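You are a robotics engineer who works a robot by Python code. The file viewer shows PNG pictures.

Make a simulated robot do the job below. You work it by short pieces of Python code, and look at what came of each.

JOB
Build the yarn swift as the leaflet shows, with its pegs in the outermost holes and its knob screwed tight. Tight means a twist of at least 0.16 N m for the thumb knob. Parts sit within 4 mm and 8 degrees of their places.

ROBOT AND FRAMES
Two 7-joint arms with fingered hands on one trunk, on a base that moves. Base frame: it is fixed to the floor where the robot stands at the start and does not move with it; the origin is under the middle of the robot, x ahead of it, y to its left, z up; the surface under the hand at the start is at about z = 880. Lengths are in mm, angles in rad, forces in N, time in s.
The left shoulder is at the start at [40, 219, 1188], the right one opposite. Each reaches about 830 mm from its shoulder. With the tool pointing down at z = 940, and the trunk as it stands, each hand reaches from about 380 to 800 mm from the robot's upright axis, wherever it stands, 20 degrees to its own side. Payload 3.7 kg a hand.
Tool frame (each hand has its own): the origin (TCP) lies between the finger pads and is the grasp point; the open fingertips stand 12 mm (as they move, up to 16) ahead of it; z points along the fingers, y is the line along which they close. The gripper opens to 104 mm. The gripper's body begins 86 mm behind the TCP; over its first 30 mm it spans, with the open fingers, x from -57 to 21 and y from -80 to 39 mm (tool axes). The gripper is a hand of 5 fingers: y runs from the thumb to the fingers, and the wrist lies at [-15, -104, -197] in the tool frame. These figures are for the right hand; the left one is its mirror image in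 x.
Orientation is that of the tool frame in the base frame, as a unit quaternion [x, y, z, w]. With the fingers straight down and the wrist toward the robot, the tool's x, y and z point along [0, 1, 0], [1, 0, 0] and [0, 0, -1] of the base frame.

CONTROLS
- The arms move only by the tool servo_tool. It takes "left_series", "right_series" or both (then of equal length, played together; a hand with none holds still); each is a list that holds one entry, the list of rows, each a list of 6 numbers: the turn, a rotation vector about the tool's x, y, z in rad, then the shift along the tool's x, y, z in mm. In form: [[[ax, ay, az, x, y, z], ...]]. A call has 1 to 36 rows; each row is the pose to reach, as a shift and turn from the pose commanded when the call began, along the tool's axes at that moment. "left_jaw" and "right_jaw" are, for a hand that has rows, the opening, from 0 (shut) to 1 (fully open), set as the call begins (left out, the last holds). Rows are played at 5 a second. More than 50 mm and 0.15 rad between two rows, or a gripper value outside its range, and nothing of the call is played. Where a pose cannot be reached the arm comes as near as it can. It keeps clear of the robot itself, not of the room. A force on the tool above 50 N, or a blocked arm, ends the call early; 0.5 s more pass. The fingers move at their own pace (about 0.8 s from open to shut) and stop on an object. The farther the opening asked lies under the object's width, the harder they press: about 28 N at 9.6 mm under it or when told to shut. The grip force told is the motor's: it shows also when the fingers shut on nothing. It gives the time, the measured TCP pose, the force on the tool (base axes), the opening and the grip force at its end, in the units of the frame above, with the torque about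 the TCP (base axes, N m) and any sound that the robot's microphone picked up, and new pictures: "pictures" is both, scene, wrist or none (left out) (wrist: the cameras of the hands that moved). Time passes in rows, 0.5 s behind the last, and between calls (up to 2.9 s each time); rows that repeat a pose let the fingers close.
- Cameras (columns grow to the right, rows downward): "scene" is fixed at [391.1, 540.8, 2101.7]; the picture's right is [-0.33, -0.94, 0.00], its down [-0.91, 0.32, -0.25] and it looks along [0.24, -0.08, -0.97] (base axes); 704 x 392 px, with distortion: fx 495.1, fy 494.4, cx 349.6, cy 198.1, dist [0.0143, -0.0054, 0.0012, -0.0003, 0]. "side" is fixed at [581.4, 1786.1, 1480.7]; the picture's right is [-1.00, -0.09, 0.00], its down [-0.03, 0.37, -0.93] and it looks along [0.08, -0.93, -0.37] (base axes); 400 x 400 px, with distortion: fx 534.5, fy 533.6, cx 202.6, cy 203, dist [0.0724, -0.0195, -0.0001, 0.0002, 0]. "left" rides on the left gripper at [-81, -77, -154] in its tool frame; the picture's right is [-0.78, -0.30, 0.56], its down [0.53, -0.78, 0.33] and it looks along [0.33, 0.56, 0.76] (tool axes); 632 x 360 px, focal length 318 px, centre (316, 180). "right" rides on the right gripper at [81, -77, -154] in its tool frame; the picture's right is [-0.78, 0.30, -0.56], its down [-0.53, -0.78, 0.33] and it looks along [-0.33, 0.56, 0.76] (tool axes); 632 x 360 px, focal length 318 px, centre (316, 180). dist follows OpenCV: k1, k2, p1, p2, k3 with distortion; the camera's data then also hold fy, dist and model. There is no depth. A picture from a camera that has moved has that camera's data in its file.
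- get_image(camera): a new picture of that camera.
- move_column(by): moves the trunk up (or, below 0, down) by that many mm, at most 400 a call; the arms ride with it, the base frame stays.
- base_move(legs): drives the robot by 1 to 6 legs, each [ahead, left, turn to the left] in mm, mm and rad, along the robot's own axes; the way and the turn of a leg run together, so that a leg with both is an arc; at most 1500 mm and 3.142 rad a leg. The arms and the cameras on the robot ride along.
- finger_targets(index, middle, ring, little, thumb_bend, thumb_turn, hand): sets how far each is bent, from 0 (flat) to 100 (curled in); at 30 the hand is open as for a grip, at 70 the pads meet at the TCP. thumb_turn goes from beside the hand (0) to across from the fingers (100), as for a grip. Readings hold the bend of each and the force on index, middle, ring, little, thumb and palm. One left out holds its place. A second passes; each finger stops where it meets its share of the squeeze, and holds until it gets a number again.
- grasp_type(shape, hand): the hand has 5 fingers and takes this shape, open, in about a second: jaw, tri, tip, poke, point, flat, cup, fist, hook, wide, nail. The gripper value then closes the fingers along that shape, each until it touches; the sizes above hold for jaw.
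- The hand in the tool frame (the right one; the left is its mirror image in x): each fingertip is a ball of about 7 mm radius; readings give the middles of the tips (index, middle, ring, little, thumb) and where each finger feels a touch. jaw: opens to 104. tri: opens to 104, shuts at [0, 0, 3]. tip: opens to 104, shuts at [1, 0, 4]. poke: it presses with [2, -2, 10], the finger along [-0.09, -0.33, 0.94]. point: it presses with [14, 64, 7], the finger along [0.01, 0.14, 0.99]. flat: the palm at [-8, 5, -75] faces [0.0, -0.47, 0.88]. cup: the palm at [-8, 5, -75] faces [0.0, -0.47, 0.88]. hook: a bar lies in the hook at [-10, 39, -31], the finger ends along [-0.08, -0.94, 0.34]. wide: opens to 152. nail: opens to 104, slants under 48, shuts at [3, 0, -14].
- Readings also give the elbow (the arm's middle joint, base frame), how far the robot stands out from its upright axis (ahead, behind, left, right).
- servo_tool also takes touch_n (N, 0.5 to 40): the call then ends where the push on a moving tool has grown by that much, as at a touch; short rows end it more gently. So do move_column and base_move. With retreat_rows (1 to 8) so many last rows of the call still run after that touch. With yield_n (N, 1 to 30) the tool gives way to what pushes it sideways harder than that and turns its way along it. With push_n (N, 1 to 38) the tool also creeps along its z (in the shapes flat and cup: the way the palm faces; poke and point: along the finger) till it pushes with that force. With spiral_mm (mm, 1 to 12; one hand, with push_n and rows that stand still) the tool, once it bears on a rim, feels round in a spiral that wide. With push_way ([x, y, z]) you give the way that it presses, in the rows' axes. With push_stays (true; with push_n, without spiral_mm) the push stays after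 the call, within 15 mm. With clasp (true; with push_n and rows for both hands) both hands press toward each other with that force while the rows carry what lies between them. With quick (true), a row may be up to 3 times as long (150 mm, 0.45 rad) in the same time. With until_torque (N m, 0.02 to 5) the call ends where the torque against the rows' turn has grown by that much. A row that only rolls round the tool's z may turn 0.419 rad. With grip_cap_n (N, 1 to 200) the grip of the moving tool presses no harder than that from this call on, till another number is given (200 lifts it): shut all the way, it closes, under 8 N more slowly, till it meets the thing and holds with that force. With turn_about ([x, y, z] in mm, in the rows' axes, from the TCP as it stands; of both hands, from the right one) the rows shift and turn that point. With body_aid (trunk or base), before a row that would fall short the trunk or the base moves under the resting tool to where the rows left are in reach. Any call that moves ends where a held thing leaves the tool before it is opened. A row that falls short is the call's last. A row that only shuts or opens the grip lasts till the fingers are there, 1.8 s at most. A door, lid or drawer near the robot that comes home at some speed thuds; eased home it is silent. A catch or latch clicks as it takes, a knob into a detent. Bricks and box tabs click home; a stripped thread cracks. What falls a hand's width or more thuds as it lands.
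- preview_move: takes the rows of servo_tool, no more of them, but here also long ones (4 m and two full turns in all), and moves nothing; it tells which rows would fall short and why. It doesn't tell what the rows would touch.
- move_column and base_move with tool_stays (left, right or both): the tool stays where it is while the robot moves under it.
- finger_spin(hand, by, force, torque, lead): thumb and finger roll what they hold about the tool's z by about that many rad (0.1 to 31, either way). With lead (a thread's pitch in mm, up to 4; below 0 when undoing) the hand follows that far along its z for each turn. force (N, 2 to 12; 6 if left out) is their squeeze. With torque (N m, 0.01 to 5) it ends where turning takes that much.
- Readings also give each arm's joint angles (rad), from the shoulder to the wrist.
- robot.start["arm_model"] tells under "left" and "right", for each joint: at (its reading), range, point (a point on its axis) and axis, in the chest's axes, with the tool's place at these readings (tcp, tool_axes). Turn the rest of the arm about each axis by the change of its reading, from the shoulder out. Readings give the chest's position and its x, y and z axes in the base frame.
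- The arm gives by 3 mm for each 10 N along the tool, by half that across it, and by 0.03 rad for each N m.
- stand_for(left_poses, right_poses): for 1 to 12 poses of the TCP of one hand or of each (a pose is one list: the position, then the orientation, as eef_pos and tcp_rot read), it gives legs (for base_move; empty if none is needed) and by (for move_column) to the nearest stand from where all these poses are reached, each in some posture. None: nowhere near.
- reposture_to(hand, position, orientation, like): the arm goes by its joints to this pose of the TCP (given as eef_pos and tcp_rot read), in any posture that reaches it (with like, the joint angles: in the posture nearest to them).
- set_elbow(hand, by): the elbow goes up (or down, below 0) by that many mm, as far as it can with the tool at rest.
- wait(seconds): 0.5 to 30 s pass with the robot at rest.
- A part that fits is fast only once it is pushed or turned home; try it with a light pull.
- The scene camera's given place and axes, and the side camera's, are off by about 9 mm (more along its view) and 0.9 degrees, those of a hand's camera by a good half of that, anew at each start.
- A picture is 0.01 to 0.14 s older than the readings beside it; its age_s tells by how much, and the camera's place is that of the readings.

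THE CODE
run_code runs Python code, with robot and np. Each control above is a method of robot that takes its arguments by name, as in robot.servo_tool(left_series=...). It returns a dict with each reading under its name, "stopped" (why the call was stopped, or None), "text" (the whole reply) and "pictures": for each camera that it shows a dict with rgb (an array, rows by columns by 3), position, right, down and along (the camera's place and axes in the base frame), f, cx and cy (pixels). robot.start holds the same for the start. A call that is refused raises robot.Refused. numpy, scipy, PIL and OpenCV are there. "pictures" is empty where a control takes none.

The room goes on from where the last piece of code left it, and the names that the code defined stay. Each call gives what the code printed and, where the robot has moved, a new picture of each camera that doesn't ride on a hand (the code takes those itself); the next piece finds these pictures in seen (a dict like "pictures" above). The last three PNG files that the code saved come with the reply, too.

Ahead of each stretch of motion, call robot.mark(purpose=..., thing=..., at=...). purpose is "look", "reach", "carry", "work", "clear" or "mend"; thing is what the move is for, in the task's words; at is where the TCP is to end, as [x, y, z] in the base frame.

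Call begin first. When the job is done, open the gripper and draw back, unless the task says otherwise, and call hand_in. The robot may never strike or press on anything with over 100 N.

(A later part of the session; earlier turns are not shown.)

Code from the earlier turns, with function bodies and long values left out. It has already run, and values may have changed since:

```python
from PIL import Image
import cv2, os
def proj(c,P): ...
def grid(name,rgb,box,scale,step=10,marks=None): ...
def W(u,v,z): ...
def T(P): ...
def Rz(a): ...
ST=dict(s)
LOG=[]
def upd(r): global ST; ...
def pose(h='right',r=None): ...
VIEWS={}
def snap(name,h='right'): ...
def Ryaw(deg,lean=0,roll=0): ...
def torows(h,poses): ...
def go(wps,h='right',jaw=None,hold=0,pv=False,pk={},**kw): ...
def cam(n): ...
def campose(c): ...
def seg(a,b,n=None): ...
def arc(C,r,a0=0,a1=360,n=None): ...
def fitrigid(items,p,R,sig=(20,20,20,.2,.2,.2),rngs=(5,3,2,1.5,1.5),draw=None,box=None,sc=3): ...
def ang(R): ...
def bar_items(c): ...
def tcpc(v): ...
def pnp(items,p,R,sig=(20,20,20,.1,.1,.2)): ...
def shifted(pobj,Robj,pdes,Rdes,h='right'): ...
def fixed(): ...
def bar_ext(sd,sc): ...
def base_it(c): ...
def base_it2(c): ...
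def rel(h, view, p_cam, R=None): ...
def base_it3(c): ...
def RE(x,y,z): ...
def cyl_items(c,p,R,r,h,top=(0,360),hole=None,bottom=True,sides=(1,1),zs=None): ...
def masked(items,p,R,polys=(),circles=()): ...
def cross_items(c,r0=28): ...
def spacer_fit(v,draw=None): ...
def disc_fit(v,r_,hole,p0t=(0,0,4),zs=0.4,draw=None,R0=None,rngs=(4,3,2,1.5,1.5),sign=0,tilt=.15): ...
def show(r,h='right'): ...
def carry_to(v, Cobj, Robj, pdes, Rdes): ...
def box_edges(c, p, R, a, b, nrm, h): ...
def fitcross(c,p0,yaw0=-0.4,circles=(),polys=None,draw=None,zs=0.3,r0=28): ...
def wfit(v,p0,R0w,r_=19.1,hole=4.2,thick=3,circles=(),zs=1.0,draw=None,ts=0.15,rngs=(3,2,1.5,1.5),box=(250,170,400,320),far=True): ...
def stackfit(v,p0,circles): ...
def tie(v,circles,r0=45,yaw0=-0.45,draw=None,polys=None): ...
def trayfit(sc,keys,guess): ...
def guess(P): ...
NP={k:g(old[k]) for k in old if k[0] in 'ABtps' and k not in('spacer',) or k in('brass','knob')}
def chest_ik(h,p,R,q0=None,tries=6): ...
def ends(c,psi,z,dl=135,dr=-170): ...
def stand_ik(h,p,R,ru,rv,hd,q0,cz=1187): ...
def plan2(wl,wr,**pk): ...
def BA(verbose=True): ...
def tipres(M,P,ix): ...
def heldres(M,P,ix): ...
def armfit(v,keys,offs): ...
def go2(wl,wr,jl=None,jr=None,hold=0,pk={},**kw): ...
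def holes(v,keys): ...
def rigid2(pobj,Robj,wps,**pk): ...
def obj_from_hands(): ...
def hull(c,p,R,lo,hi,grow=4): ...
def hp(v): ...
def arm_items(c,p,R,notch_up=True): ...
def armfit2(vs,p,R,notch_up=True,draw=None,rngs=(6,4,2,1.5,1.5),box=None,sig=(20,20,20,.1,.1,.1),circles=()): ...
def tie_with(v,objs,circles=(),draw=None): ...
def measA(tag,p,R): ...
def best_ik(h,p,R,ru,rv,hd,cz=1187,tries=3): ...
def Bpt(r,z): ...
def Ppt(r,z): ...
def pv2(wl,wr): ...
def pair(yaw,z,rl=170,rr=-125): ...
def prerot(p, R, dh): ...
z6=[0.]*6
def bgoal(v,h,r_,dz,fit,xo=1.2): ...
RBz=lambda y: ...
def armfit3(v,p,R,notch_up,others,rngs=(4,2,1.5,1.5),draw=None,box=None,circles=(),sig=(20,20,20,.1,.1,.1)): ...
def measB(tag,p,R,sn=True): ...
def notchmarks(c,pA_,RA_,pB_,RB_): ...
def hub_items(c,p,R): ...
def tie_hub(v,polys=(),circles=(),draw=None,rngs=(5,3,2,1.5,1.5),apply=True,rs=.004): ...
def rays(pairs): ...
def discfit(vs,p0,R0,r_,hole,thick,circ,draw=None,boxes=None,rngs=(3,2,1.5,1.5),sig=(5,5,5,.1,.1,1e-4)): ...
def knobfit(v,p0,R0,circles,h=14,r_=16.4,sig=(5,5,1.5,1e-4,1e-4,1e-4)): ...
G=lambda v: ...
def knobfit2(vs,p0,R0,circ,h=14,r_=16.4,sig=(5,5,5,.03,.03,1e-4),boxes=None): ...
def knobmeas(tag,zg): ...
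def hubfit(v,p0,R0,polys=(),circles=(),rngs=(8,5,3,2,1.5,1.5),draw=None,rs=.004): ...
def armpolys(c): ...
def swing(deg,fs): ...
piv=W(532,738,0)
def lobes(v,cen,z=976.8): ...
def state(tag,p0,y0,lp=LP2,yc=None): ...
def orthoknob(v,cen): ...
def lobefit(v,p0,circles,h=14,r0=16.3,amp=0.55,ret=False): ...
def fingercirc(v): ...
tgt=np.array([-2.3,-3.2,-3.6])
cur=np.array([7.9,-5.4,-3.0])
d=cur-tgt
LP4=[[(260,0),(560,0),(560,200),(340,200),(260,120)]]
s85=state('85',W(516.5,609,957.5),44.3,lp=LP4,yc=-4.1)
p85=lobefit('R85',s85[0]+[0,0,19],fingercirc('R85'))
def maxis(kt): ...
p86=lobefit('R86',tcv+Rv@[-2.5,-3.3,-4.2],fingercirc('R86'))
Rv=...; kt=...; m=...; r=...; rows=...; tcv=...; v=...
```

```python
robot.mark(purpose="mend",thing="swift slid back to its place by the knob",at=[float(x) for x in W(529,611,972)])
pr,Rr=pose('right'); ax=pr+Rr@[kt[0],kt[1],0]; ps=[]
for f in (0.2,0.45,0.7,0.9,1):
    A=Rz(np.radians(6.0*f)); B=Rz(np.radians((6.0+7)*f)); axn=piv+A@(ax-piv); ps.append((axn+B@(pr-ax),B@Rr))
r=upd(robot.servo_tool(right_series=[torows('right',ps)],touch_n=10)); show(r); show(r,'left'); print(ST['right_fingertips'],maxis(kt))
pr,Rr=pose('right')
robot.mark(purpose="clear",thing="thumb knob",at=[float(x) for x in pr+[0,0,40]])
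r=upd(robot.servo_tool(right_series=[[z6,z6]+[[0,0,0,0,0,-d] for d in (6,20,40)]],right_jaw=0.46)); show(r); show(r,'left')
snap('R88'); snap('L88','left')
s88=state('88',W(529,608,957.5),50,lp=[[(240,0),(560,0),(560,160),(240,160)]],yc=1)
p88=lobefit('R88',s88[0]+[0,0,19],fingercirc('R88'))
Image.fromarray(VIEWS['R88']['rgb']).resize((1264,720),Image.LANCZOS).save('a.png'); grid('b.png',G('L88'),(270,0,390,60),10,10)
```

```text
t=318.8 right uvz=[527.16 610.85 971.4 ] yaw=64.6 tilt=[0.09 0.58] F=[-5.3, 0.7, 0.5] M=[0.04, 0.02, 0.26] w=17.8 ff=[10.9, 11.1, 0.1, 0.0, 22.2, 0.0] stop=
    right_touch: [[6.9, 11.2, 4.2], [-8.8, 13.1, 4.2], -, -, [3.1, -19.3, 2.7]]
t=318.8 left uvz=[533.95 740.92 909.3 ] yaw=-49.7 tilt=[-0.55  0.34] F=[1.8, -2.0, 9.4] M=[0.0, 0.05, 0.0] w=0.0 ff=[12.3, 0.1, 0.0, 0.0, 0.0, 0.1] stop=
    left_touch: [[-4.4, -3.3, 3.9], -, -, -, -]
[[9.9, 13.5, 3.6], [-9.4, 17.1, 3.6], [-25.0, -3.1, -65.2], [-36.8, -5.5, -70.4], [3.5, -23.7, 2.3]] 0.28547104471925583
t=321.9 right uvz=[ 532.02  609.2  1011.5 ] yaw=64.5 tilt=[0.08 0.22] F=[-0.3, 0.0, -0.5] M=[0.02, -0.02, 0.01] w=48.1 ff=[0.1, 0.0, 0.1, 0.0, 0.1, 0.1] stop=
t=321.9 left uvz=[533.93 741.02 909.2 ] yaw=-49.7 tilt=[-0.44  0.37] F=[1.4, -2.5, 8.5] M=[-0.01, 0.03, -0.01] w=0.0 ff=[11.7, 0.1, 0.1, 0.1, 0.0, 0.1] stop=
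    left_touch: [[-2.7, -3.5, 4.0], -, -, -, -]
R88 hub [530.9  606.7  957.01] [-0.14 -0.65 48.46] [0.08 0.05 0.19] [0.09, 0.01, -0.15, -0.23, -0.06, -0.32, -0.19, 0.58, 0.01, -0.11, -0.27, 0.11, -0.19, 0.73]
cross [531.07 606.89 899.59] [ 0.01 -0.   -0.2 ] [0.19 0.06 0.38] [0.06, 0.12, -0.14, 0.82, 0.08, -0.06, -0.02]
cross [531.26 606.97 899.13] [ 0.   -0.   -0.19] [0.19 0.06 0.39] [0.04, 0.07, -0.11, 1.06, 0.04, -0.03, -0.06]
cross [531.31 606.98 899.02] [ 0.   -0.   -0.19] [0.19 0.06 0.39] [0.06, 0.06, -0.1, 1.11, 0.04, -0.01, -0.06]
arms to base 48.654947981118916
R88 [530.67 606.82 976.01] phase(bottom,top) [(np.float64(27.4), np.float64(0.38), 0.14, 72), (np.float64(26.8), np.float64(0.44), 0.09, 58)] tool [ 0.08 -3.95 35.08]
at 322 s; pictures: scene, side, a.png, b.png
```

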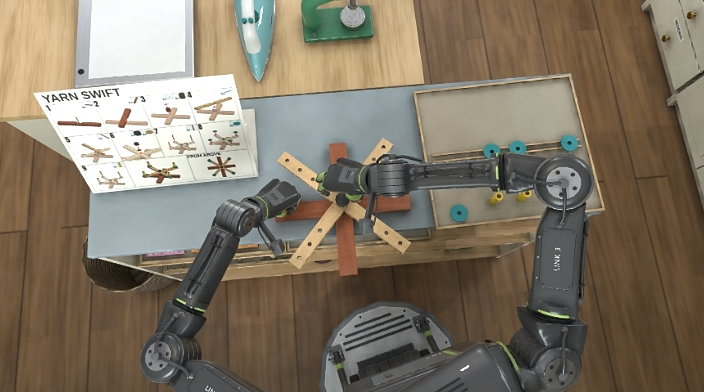

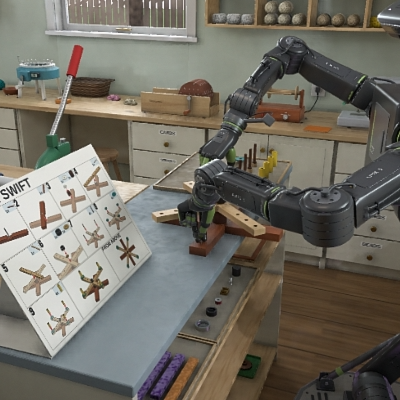

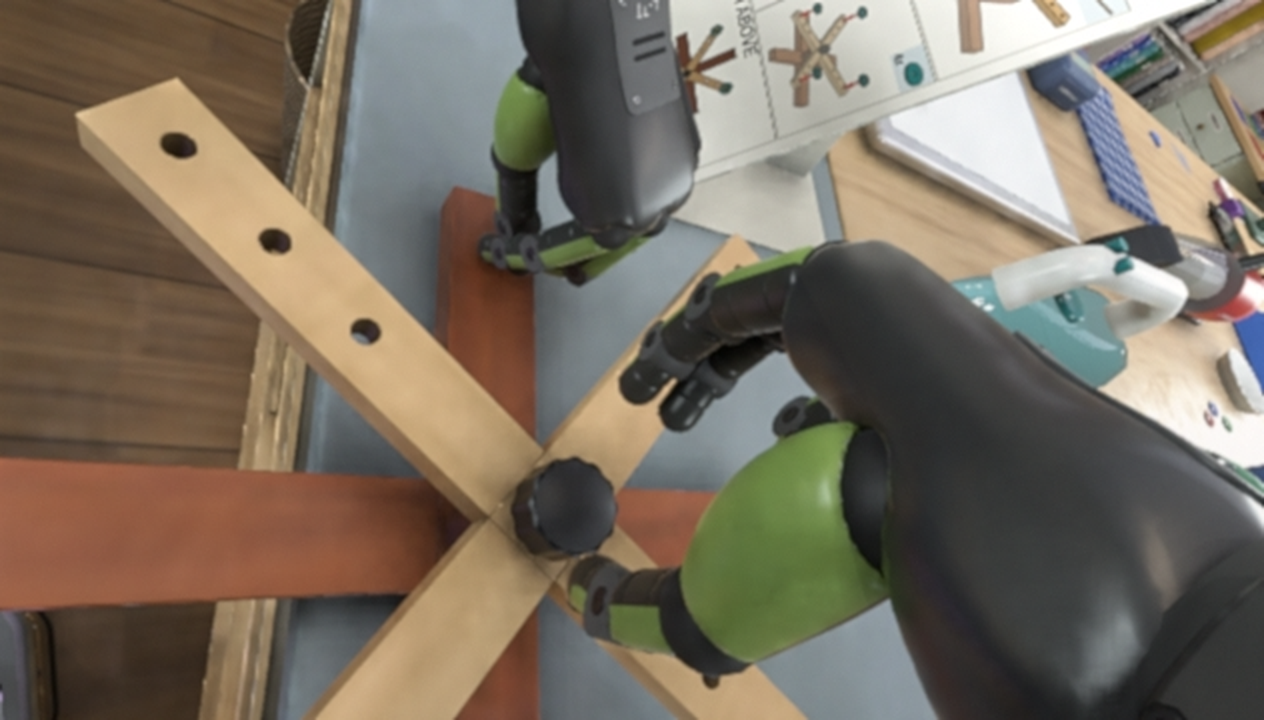

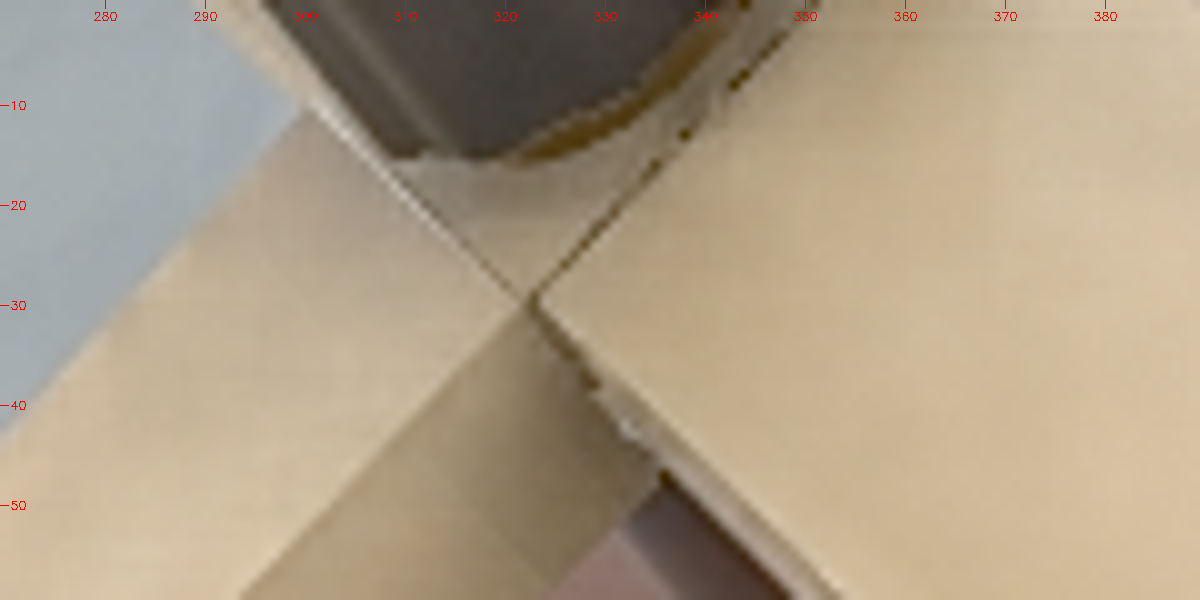

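```python
HUB=W(531.0,607.0,958); RH=RBz(48.5)
c=cam('R60')
p0=W(578.6,257.4,973.5)
its=[(c,arc((0,0,0),3.8,n=30))]+cyl_items(c,p0,np.eye(3),5,60,top=None,bottom=False,zs=(-4,-58))
p,R,sdv,er=fitrigid(its,p0,np.eye(3),sig=(5,5,3,.002,.002,1e-4),rngs=(3,2,1.5)); print(T(p),sdv,er)
from scipy.ndimage import map_coordinates
d=c['position']-p; a=np.degrees(np.arctan2(d[1],d[0]))
mk=[]
for r_,z in ((5,-1.2),(3.8,0),(8,-64),(8,-67),(5,-64),(10,-70),(10,-85)):
    mk.append(proj(c,p+arc((0,0,z),r_,a-90,a+90,n=9)[0]))
grid('a.png',G('R60'),(160,150,290,260),9,10,marks=np.vstack(mk))
ims=[]
for v in ('R55','R56','R57'):
    ims.append(cv2.resize(G(v)[50:120,380:530],None,fx=7,fy=7,interpolation=cv2.INTER_CUBIC))
Image.fromarray(np.vstack(ims)).save('b.png')
```

```text
[579.69 260.48 967.19] [0.14 0.2  0.43 0.1  0.08 0.01] [0.33, -0.01, 0.02]
at 322 s; pictures: a.png, b.png
```

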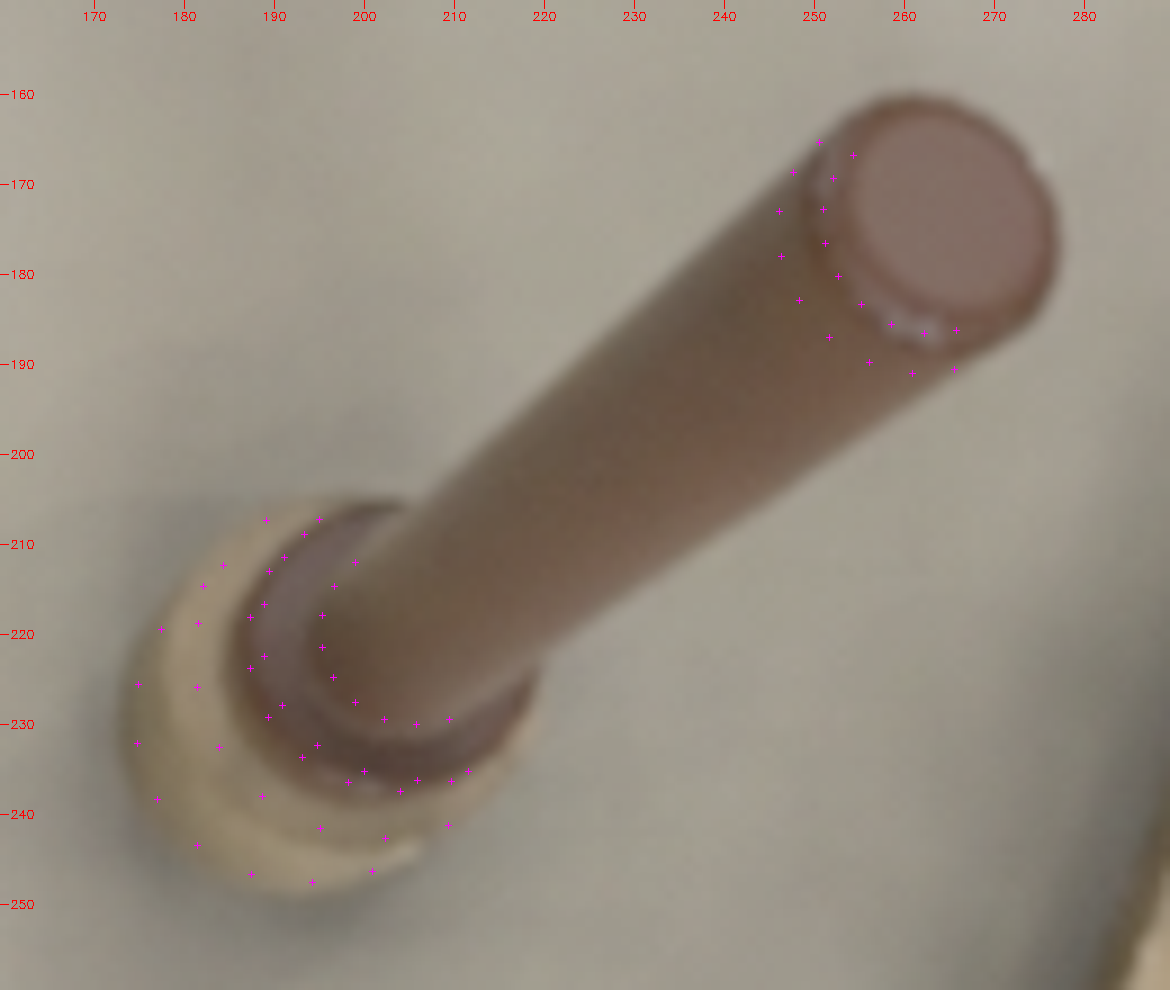

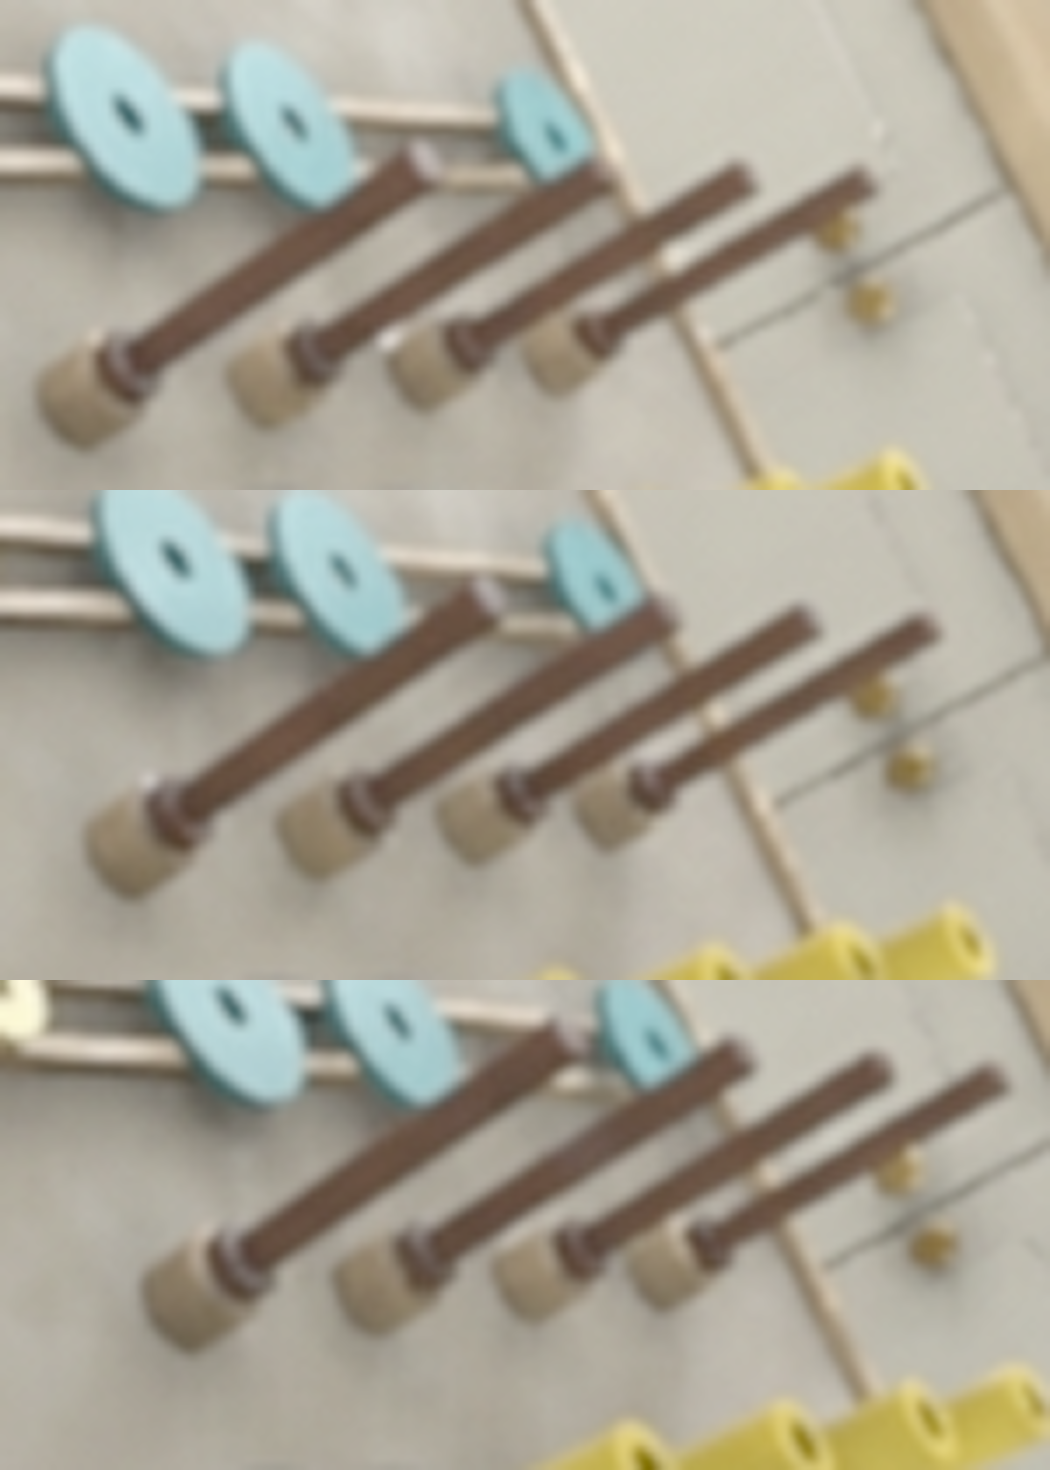

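```python
def zon(c,axis,px):
    zs=np.arange(880,990,0.1); P=np.c_[np.tile(axis[:2],(len(zs),1)),zs]; q=proj(c,P); e=np.hypot(*(q-px).T); i=e.argmin(); return round(zs[i],1),round(e[i],2)
c=cam('R57')
for nm,px in (('top',(460.7,58.3)),('collar top',(415,90.3)),('sock top',(410.7,92.9)),('sock bot',(405.7,97.4))): print(nm,zon(c,NP['p1'],np.array(px)-0.5))
c=cam('R60')
p0=W(578.6,257.4,974)
def pegfit_free(c,p0,zc,rc,zb):
    d=c['position']-p0; a=np.degrees(np.arctan2(d[1],d[0]))
    its=[(c,arc((0,0,0),3.6,n=30))]+cyl_items(c,p0,np.eye(3),5,60,top=None,bottom=False,zs=(-5,-58))+[(c,arc((0,0,-zb),rc,a-75,a+75,n=24)),(c,arc((0,0,-zc),5,a-60,a+60,n=16))]
    return fitrigid(its,p0,np.eye(3),sig=(5,5,.5,.01,.01,1e-4),rngs=(2.5,2,1.5),draw='a.png',box=(160,150,290,260),sc=9)
for zc,zb in ((64,68),(66,70),(68,72),(70,74)):
    p,R,sdv,er=pegfit_free(c,p0,zc,8,zb); print(zc,zb,T(p),ang(R),er)
p,R,sdv,er=pegfit_free(c,p0,68,8,72)
```

```text
top (np.float64(974.0), np.float64(1.08))
collar top (np.float64(906.8), np.float64(0.78))
sock top (np.float64(899.9), np.float64(1.09))
sock bot (np.float64(890.3), np.float64(0.24))
64 68 [579.41 259.8  972.28] [-1.57  0.92 14.24] [0.39, -0.28, 0.37, 0.02, 0.1]
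66 70 [579.42 259.82 972.25] [-1.1   0.61 14.24] [0.34, -0.25, 0.36, 0.04, 0.0]
68 72 [579.44 259.84 972.22] [-0.63  0.37 14.25] [0.33, -0.2, 0.31, 0.03, -0.14]
70 74 [579.45 259.84 972.21] [-0.21  0.14 14.25] [0.32, -0.21, 0.24, 0.01, -0.3]
at 322 s; pictures: a.png
```

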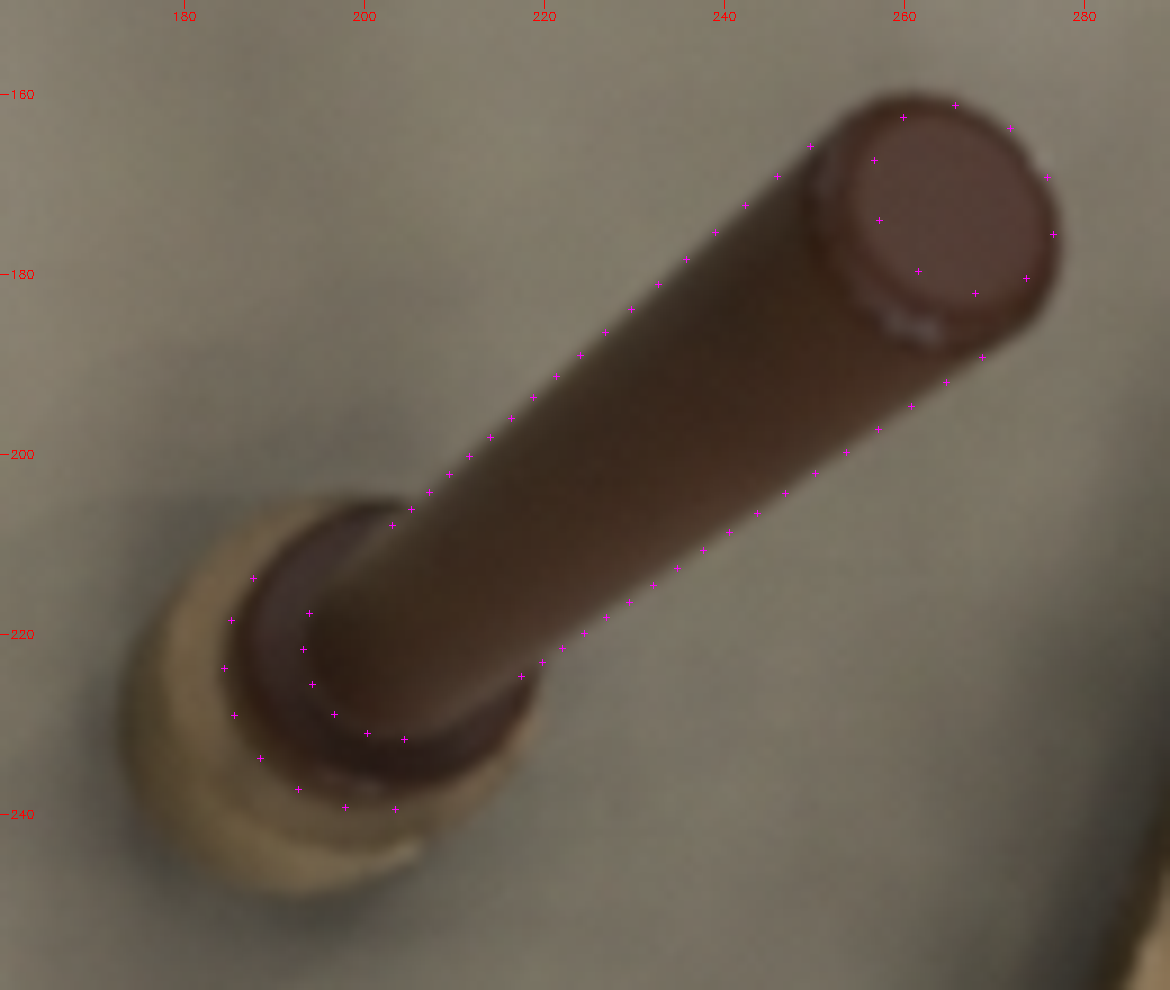

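```python
def peg_items(c,p,R,top=True,zs=(-5,-62),pin=False):
    d=R.T@(c['position']-p); a=np.degrees(np.arctan2(d[1],d[0]))
    its=cyl_items(c,p,R,4.95,60,top=None,bottom=False,zs=zs)+[(c,arc((0,0,-71.7),7.9,a-80,a+80,n=24))]
    if top: its.append((c,arc((0,0,-0.7),4.65,a+100,a+260,n=20)))
    return its
def pegfit(v,p0,R0=np.eye(3),sig=(5,5,1.0,.003,.003,1e-4),rngs=(6,4,2,1.5,1.5),circles=None,polys=(),draw=None,box=None,top=True):
    c=cam(v); its=masked(peg_items(c,p0,R0,top=top),p0,R0,polys,fingercirc(v) if circles is None else circles)
    p,R,sdv,er=fitrigid(its,p0,R0,sig=sig,rngs=rngs,draw=draw,box=box or (200,180,380,320),sc=6)
    tcv,Rv=tcpc(v); print(v,'peg top',T(p),'tilt',ang(R)[:2],'end',T(p+R@[0,0,-86]),sdv[:5],er,'tool',Rv.T@(p-tcv)); return p,R
PG=[W(577.8,258.2,974),W(578.8,188,974),W(580.8,118.2,974),W(583,48.9,974)]
Rd=Ryaw(45); g=PG[0]-Rd@[0,1,0]
robot.mark(purpose="reach",thing="peg 1",at=[float(x) for x in g-[0,0,22]])
r=go([(g+W(-8,50,45),Rd),(g+[0,0,21],Rd)],jaw=0.25,pk=dict(vmax=46))
print(ST['right_fingertips']); snap('R89')
pp,Rp=pegfit('R89',PG[0],draw='a.png')
Image.fromarray(VIEWS['R89']['rgb']).resize((1264,720),Image.LANCZOS).save('b.png')
```

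```text
t=325.2 right uvz=[575.18 258.84 996.1 ] yaw=44.9 tilt=[0.16 0.04] F=[-0.3, 0.5, 0.5] M=[0.0, 0.0, 0.01] w=26.2 ff=[0.0, 0.0, 0.0, 0.1, 0.0, 0.0] stop=
[[7.8, 20.4, 3.5], [-9.1, 19.8, 3.8], [-23.8, -7.5, -55.2], [-35.9, -8.6, -61.3], [-0.3, -21.0, 3.3]]
R89 peg top [579.11 258.59 971.44] tilt [ 0.15 -0.01] end [579.06 258.81 885.44] [0.43 0.15 0.69 0.11 0.14] [-0.35, 0.51, 0.0, 0.05] tool [-5.05  1.38 24.66]
at 325 s; pictures: scene, side, a.png, b.png
```

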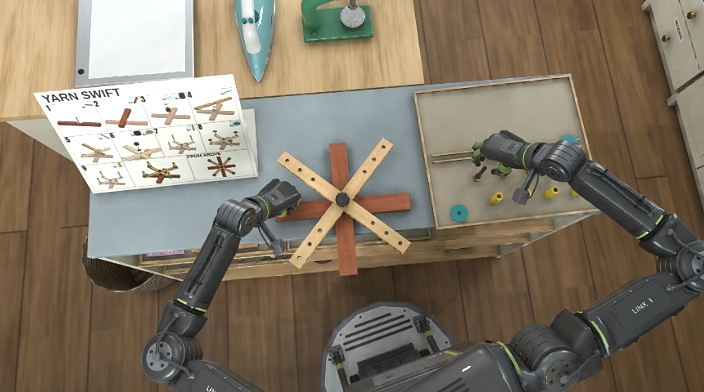

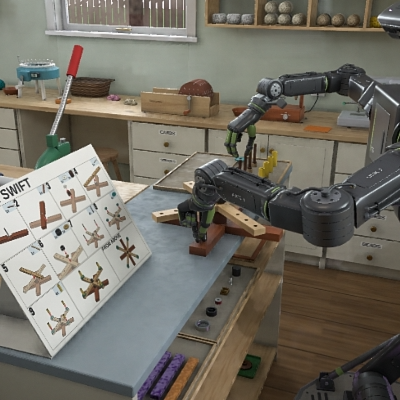

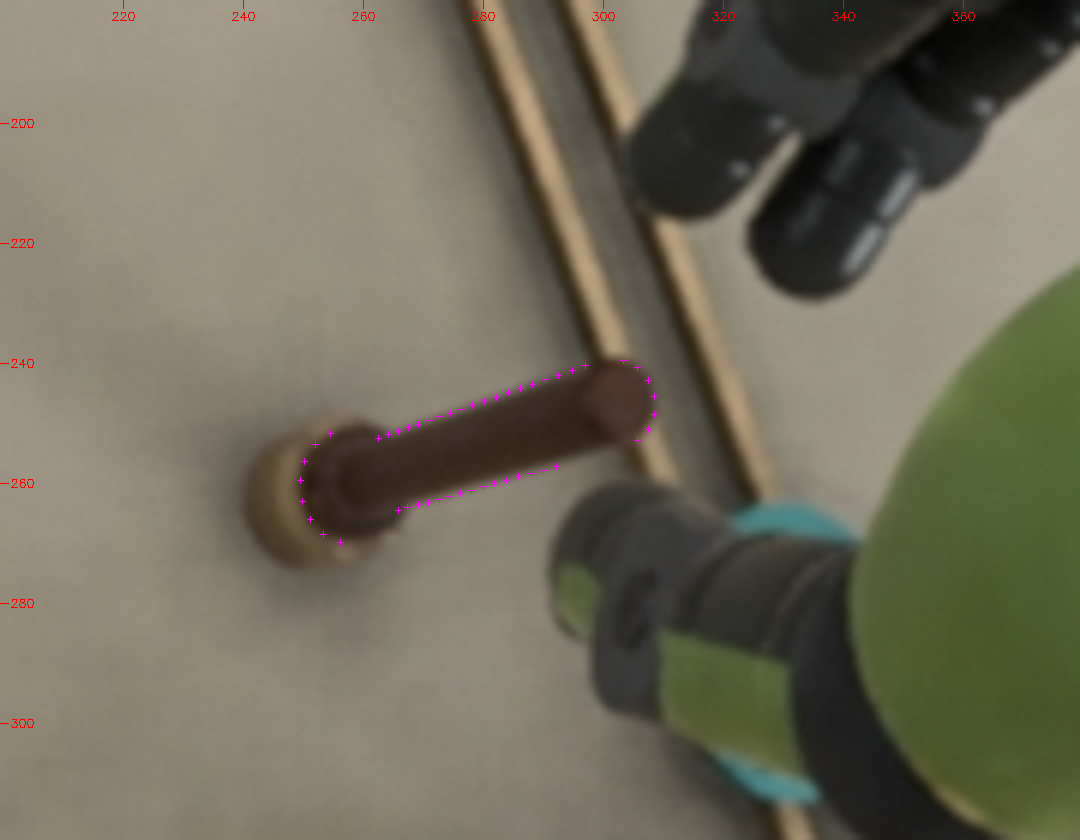

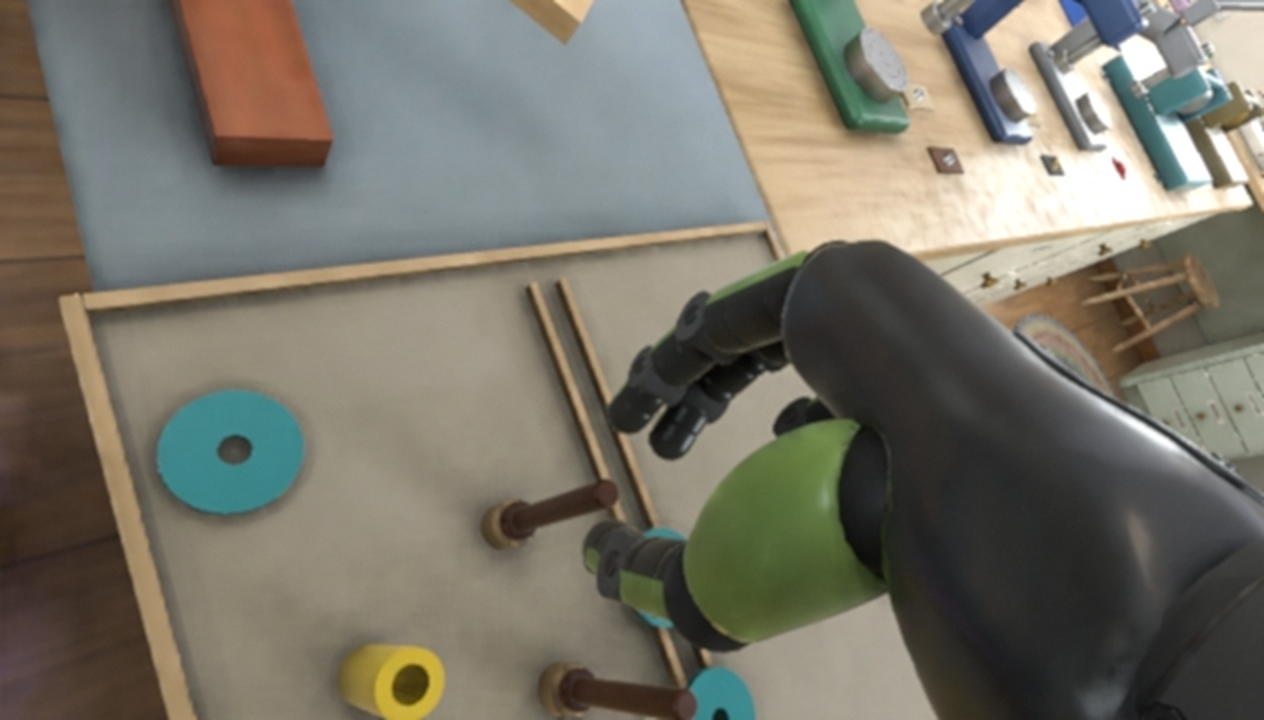

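```python
rows=[[0,0,0,-4.4*min(1,d/12),-0.2,d] for d in (6,16,28,38,44,46)]
r=upd(robot.servo_tool(right_series=[rows])); show(r)
snap('R90'); tcv,Rv=tcpc('R90')
pp,Rp=pegfit('R90',tcv+Rv@[0,1,-22],draw='a.png',sig=(5,5,3,.003,.003,1e-4))
```

```text
t=326.7 right uvz=[577.38 255.07 949.4 ] yaw=44.9 tilt=[0.16 0.04] F=[-1.0, -0.3, 0.3] M=[0.02, 0.0, -0.01] w=26.2 ff=[0.1, 0.0, 0.0, 0.0, 0.0, 0.0] stop=
R90 peg top [580.04 257.75 972.28] tilt [0.1 0.3] end [579.56 257.78 886.28] [0.49 0.17 0.65 0.11 0.16] [-0.47, 0.29, 0.17, 0.23] tool [ -0.18   1.88 -21.7 ]
at 327 s; pictures: scene, side, a.png
```

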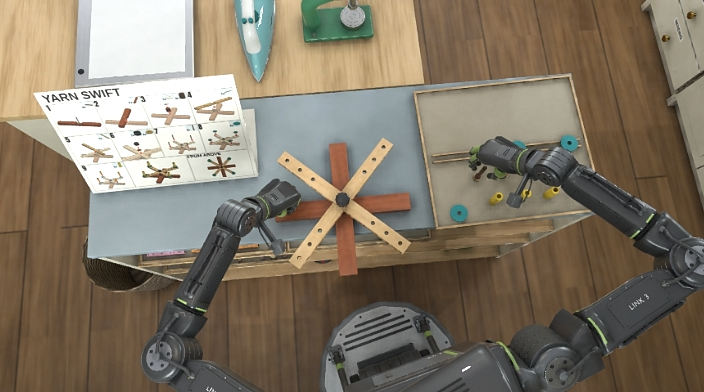

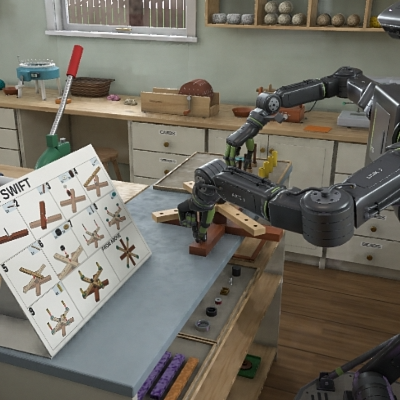

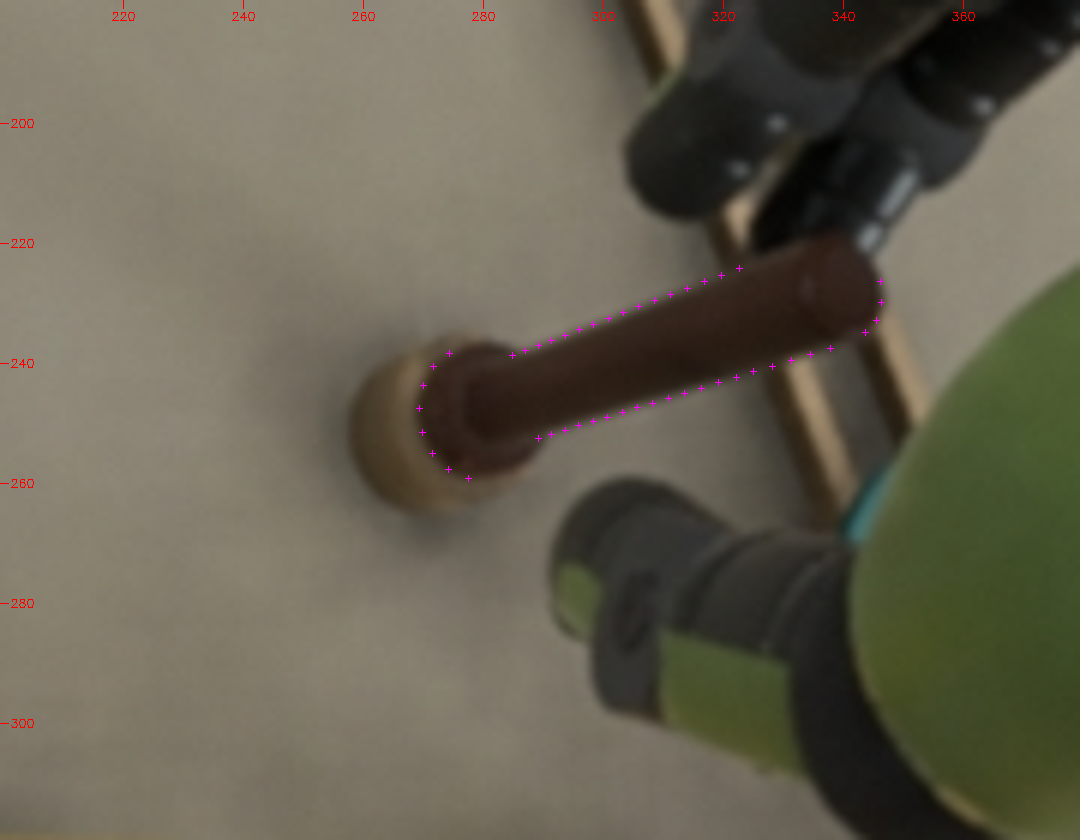

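```python
r=upd(robot.servo_tool(right_series=[[z6]],right_jaw=0,grip_cap_n=10)); show(r); print(ST['right_fingertips'])
snap('R91'); tcv,Rv=tcpc('R91')
pp,Rp=pegfit('R91',tcv+Rv@[0,1.9,-21.7],draw='a.png',sig=(3,3,.5,.05,.05,1e-4))
```

```text
t=328.4 right uvz=[577.36 255.16 949.6 ] yaw=44.9 tilt=[0. 0.] F=[-0.04, -0.06, 0.1] M=[0.01, 0.01, -0.02] w=1.5 ff=[5.3, 5.2, 0.1, 0.0, 5.9, 0.1] stop=
    right_touch: [[5.0, 2.7, 4.5], [-3.7, 3.6, 2.9], -, -, [0.0, -3.8, 2.3]]
[[9.1, 5.3, 4.3], [-7.5, 6.1, 3.7], [-25.3, -6.7, -59.2], [-36.3, -8.2, -66.1], [0.0, -8.7, 1.8]]
R91 peg top [580.21 255.12 972.3 ] tilt [ 1.58 -0.5 ] end [580.36 257.6  886.34] [2.09 0.75 0.5  0.67 1.75] [-0.09, 0.58, -0.0] tool [ -2.3    0.06 -21.62]
at 328 s; pictures: scene, side, a.png
```

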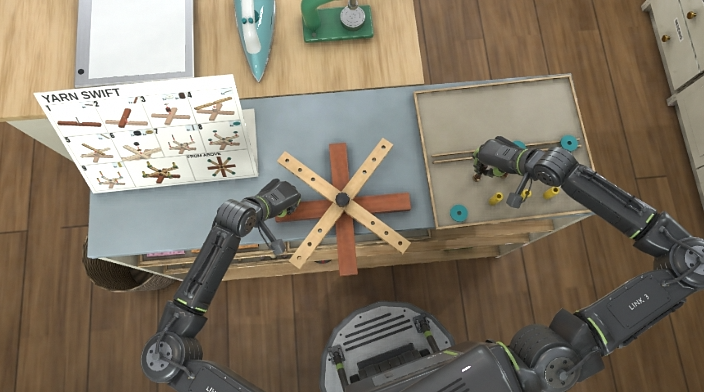

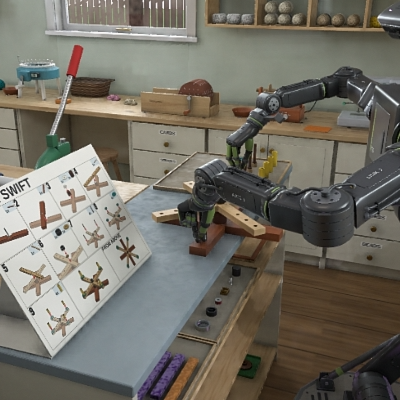

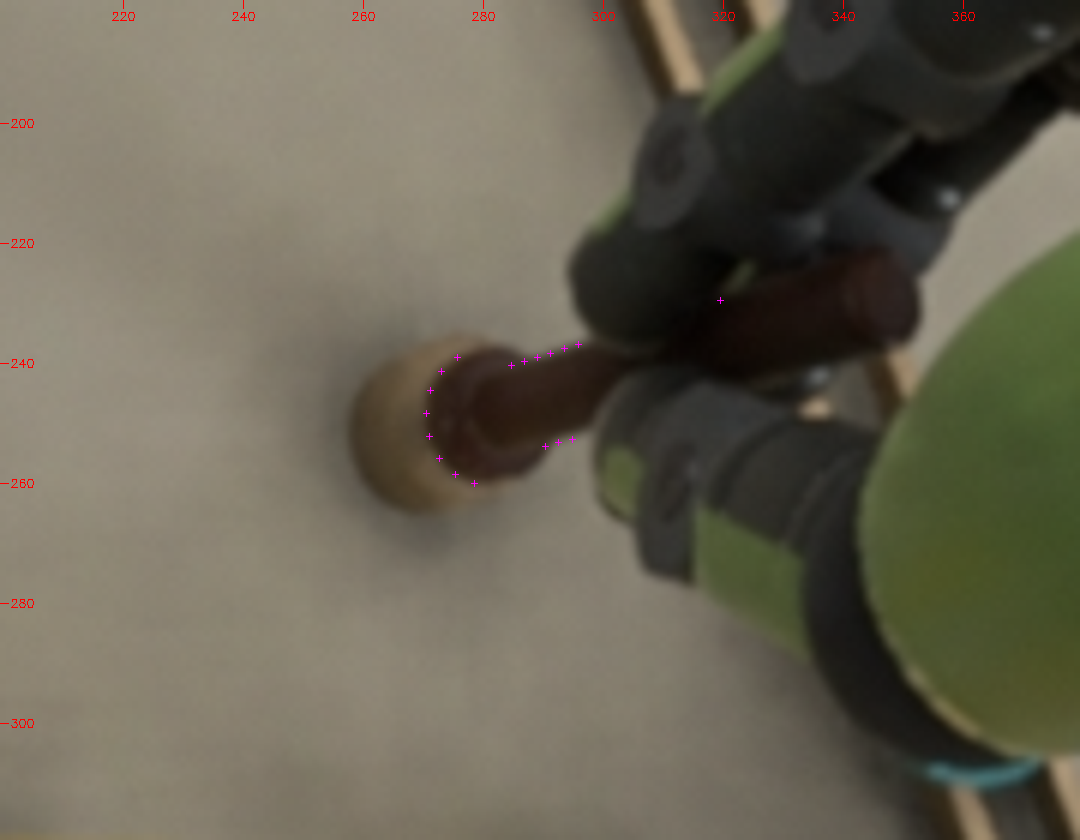

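```python
def hole(k):  # 0 near-left,1 near-right,2 far-right,3 far-left
    return HUB+RH@Rz(k*np.pi/2)@np.array([0,170.,0])
print([T(hole(k)) for k in range(4)])
pr,Rr=pose('right'); Rd=Ryaw(45); hov=hole(2)+[0,0,7]-Rd@np.array([-1,0.8,64.3])
robot.mark(purpose="carry",thing="peg 1 into the outermost hole (far right)",at=[float(x) for x in hov-[0,0,21]])
wr=[(pr+[0,0,45],None),(W(590,300,1040),None),(hov+W(-4,-12,10),Rd),(hov,Rd)]
r=go(wr,pk=dict(vmax=40,vstart=5,acc=8,vend=5,blend=25)); print(ST['right_fingertips'])
snap('R92')
Image.fromarray(VIEWS['R92']['rgb']).resize((1264,720),Image.LANCZOS).save('b.png'); grid('a.png',G('R92'),(220,190,370,300),8,10)
```

```text
[array([403.68, 719.65, 958.  ]), array([418.35, 479.68, 958.  ]), array([658.32, 494.35, 958.  ]), array([643.65, 734.32, 958.  ])]
t=332.2 right uvz=[ 657.43  493.2  1029.2 ] yaw=44.9 tilt=[ 0.1  -0.06] F=[-1.1, -0.1, 0.7] M=[-0.03, -0.03, 0.01] w=1.1 ff=[4.3, 5.5, 0.1, 0.0, 5.0, 0.0] stop=
    right_touch: [[5.4, 2.6, 3.8], [-5.7, 4.2, 3.1], -, -, [-0.4, -2.1, 2.8]]
[[9.7, 2.1, 4.7], [-8.7, 6.0, 3.1], [-24.2, -3.7, -64.1], [-37.7, -5.1, -70.8], [0.5, -7.8, 2.4]]
at 332 s; pictures: scene, side, b.png, a.png
```

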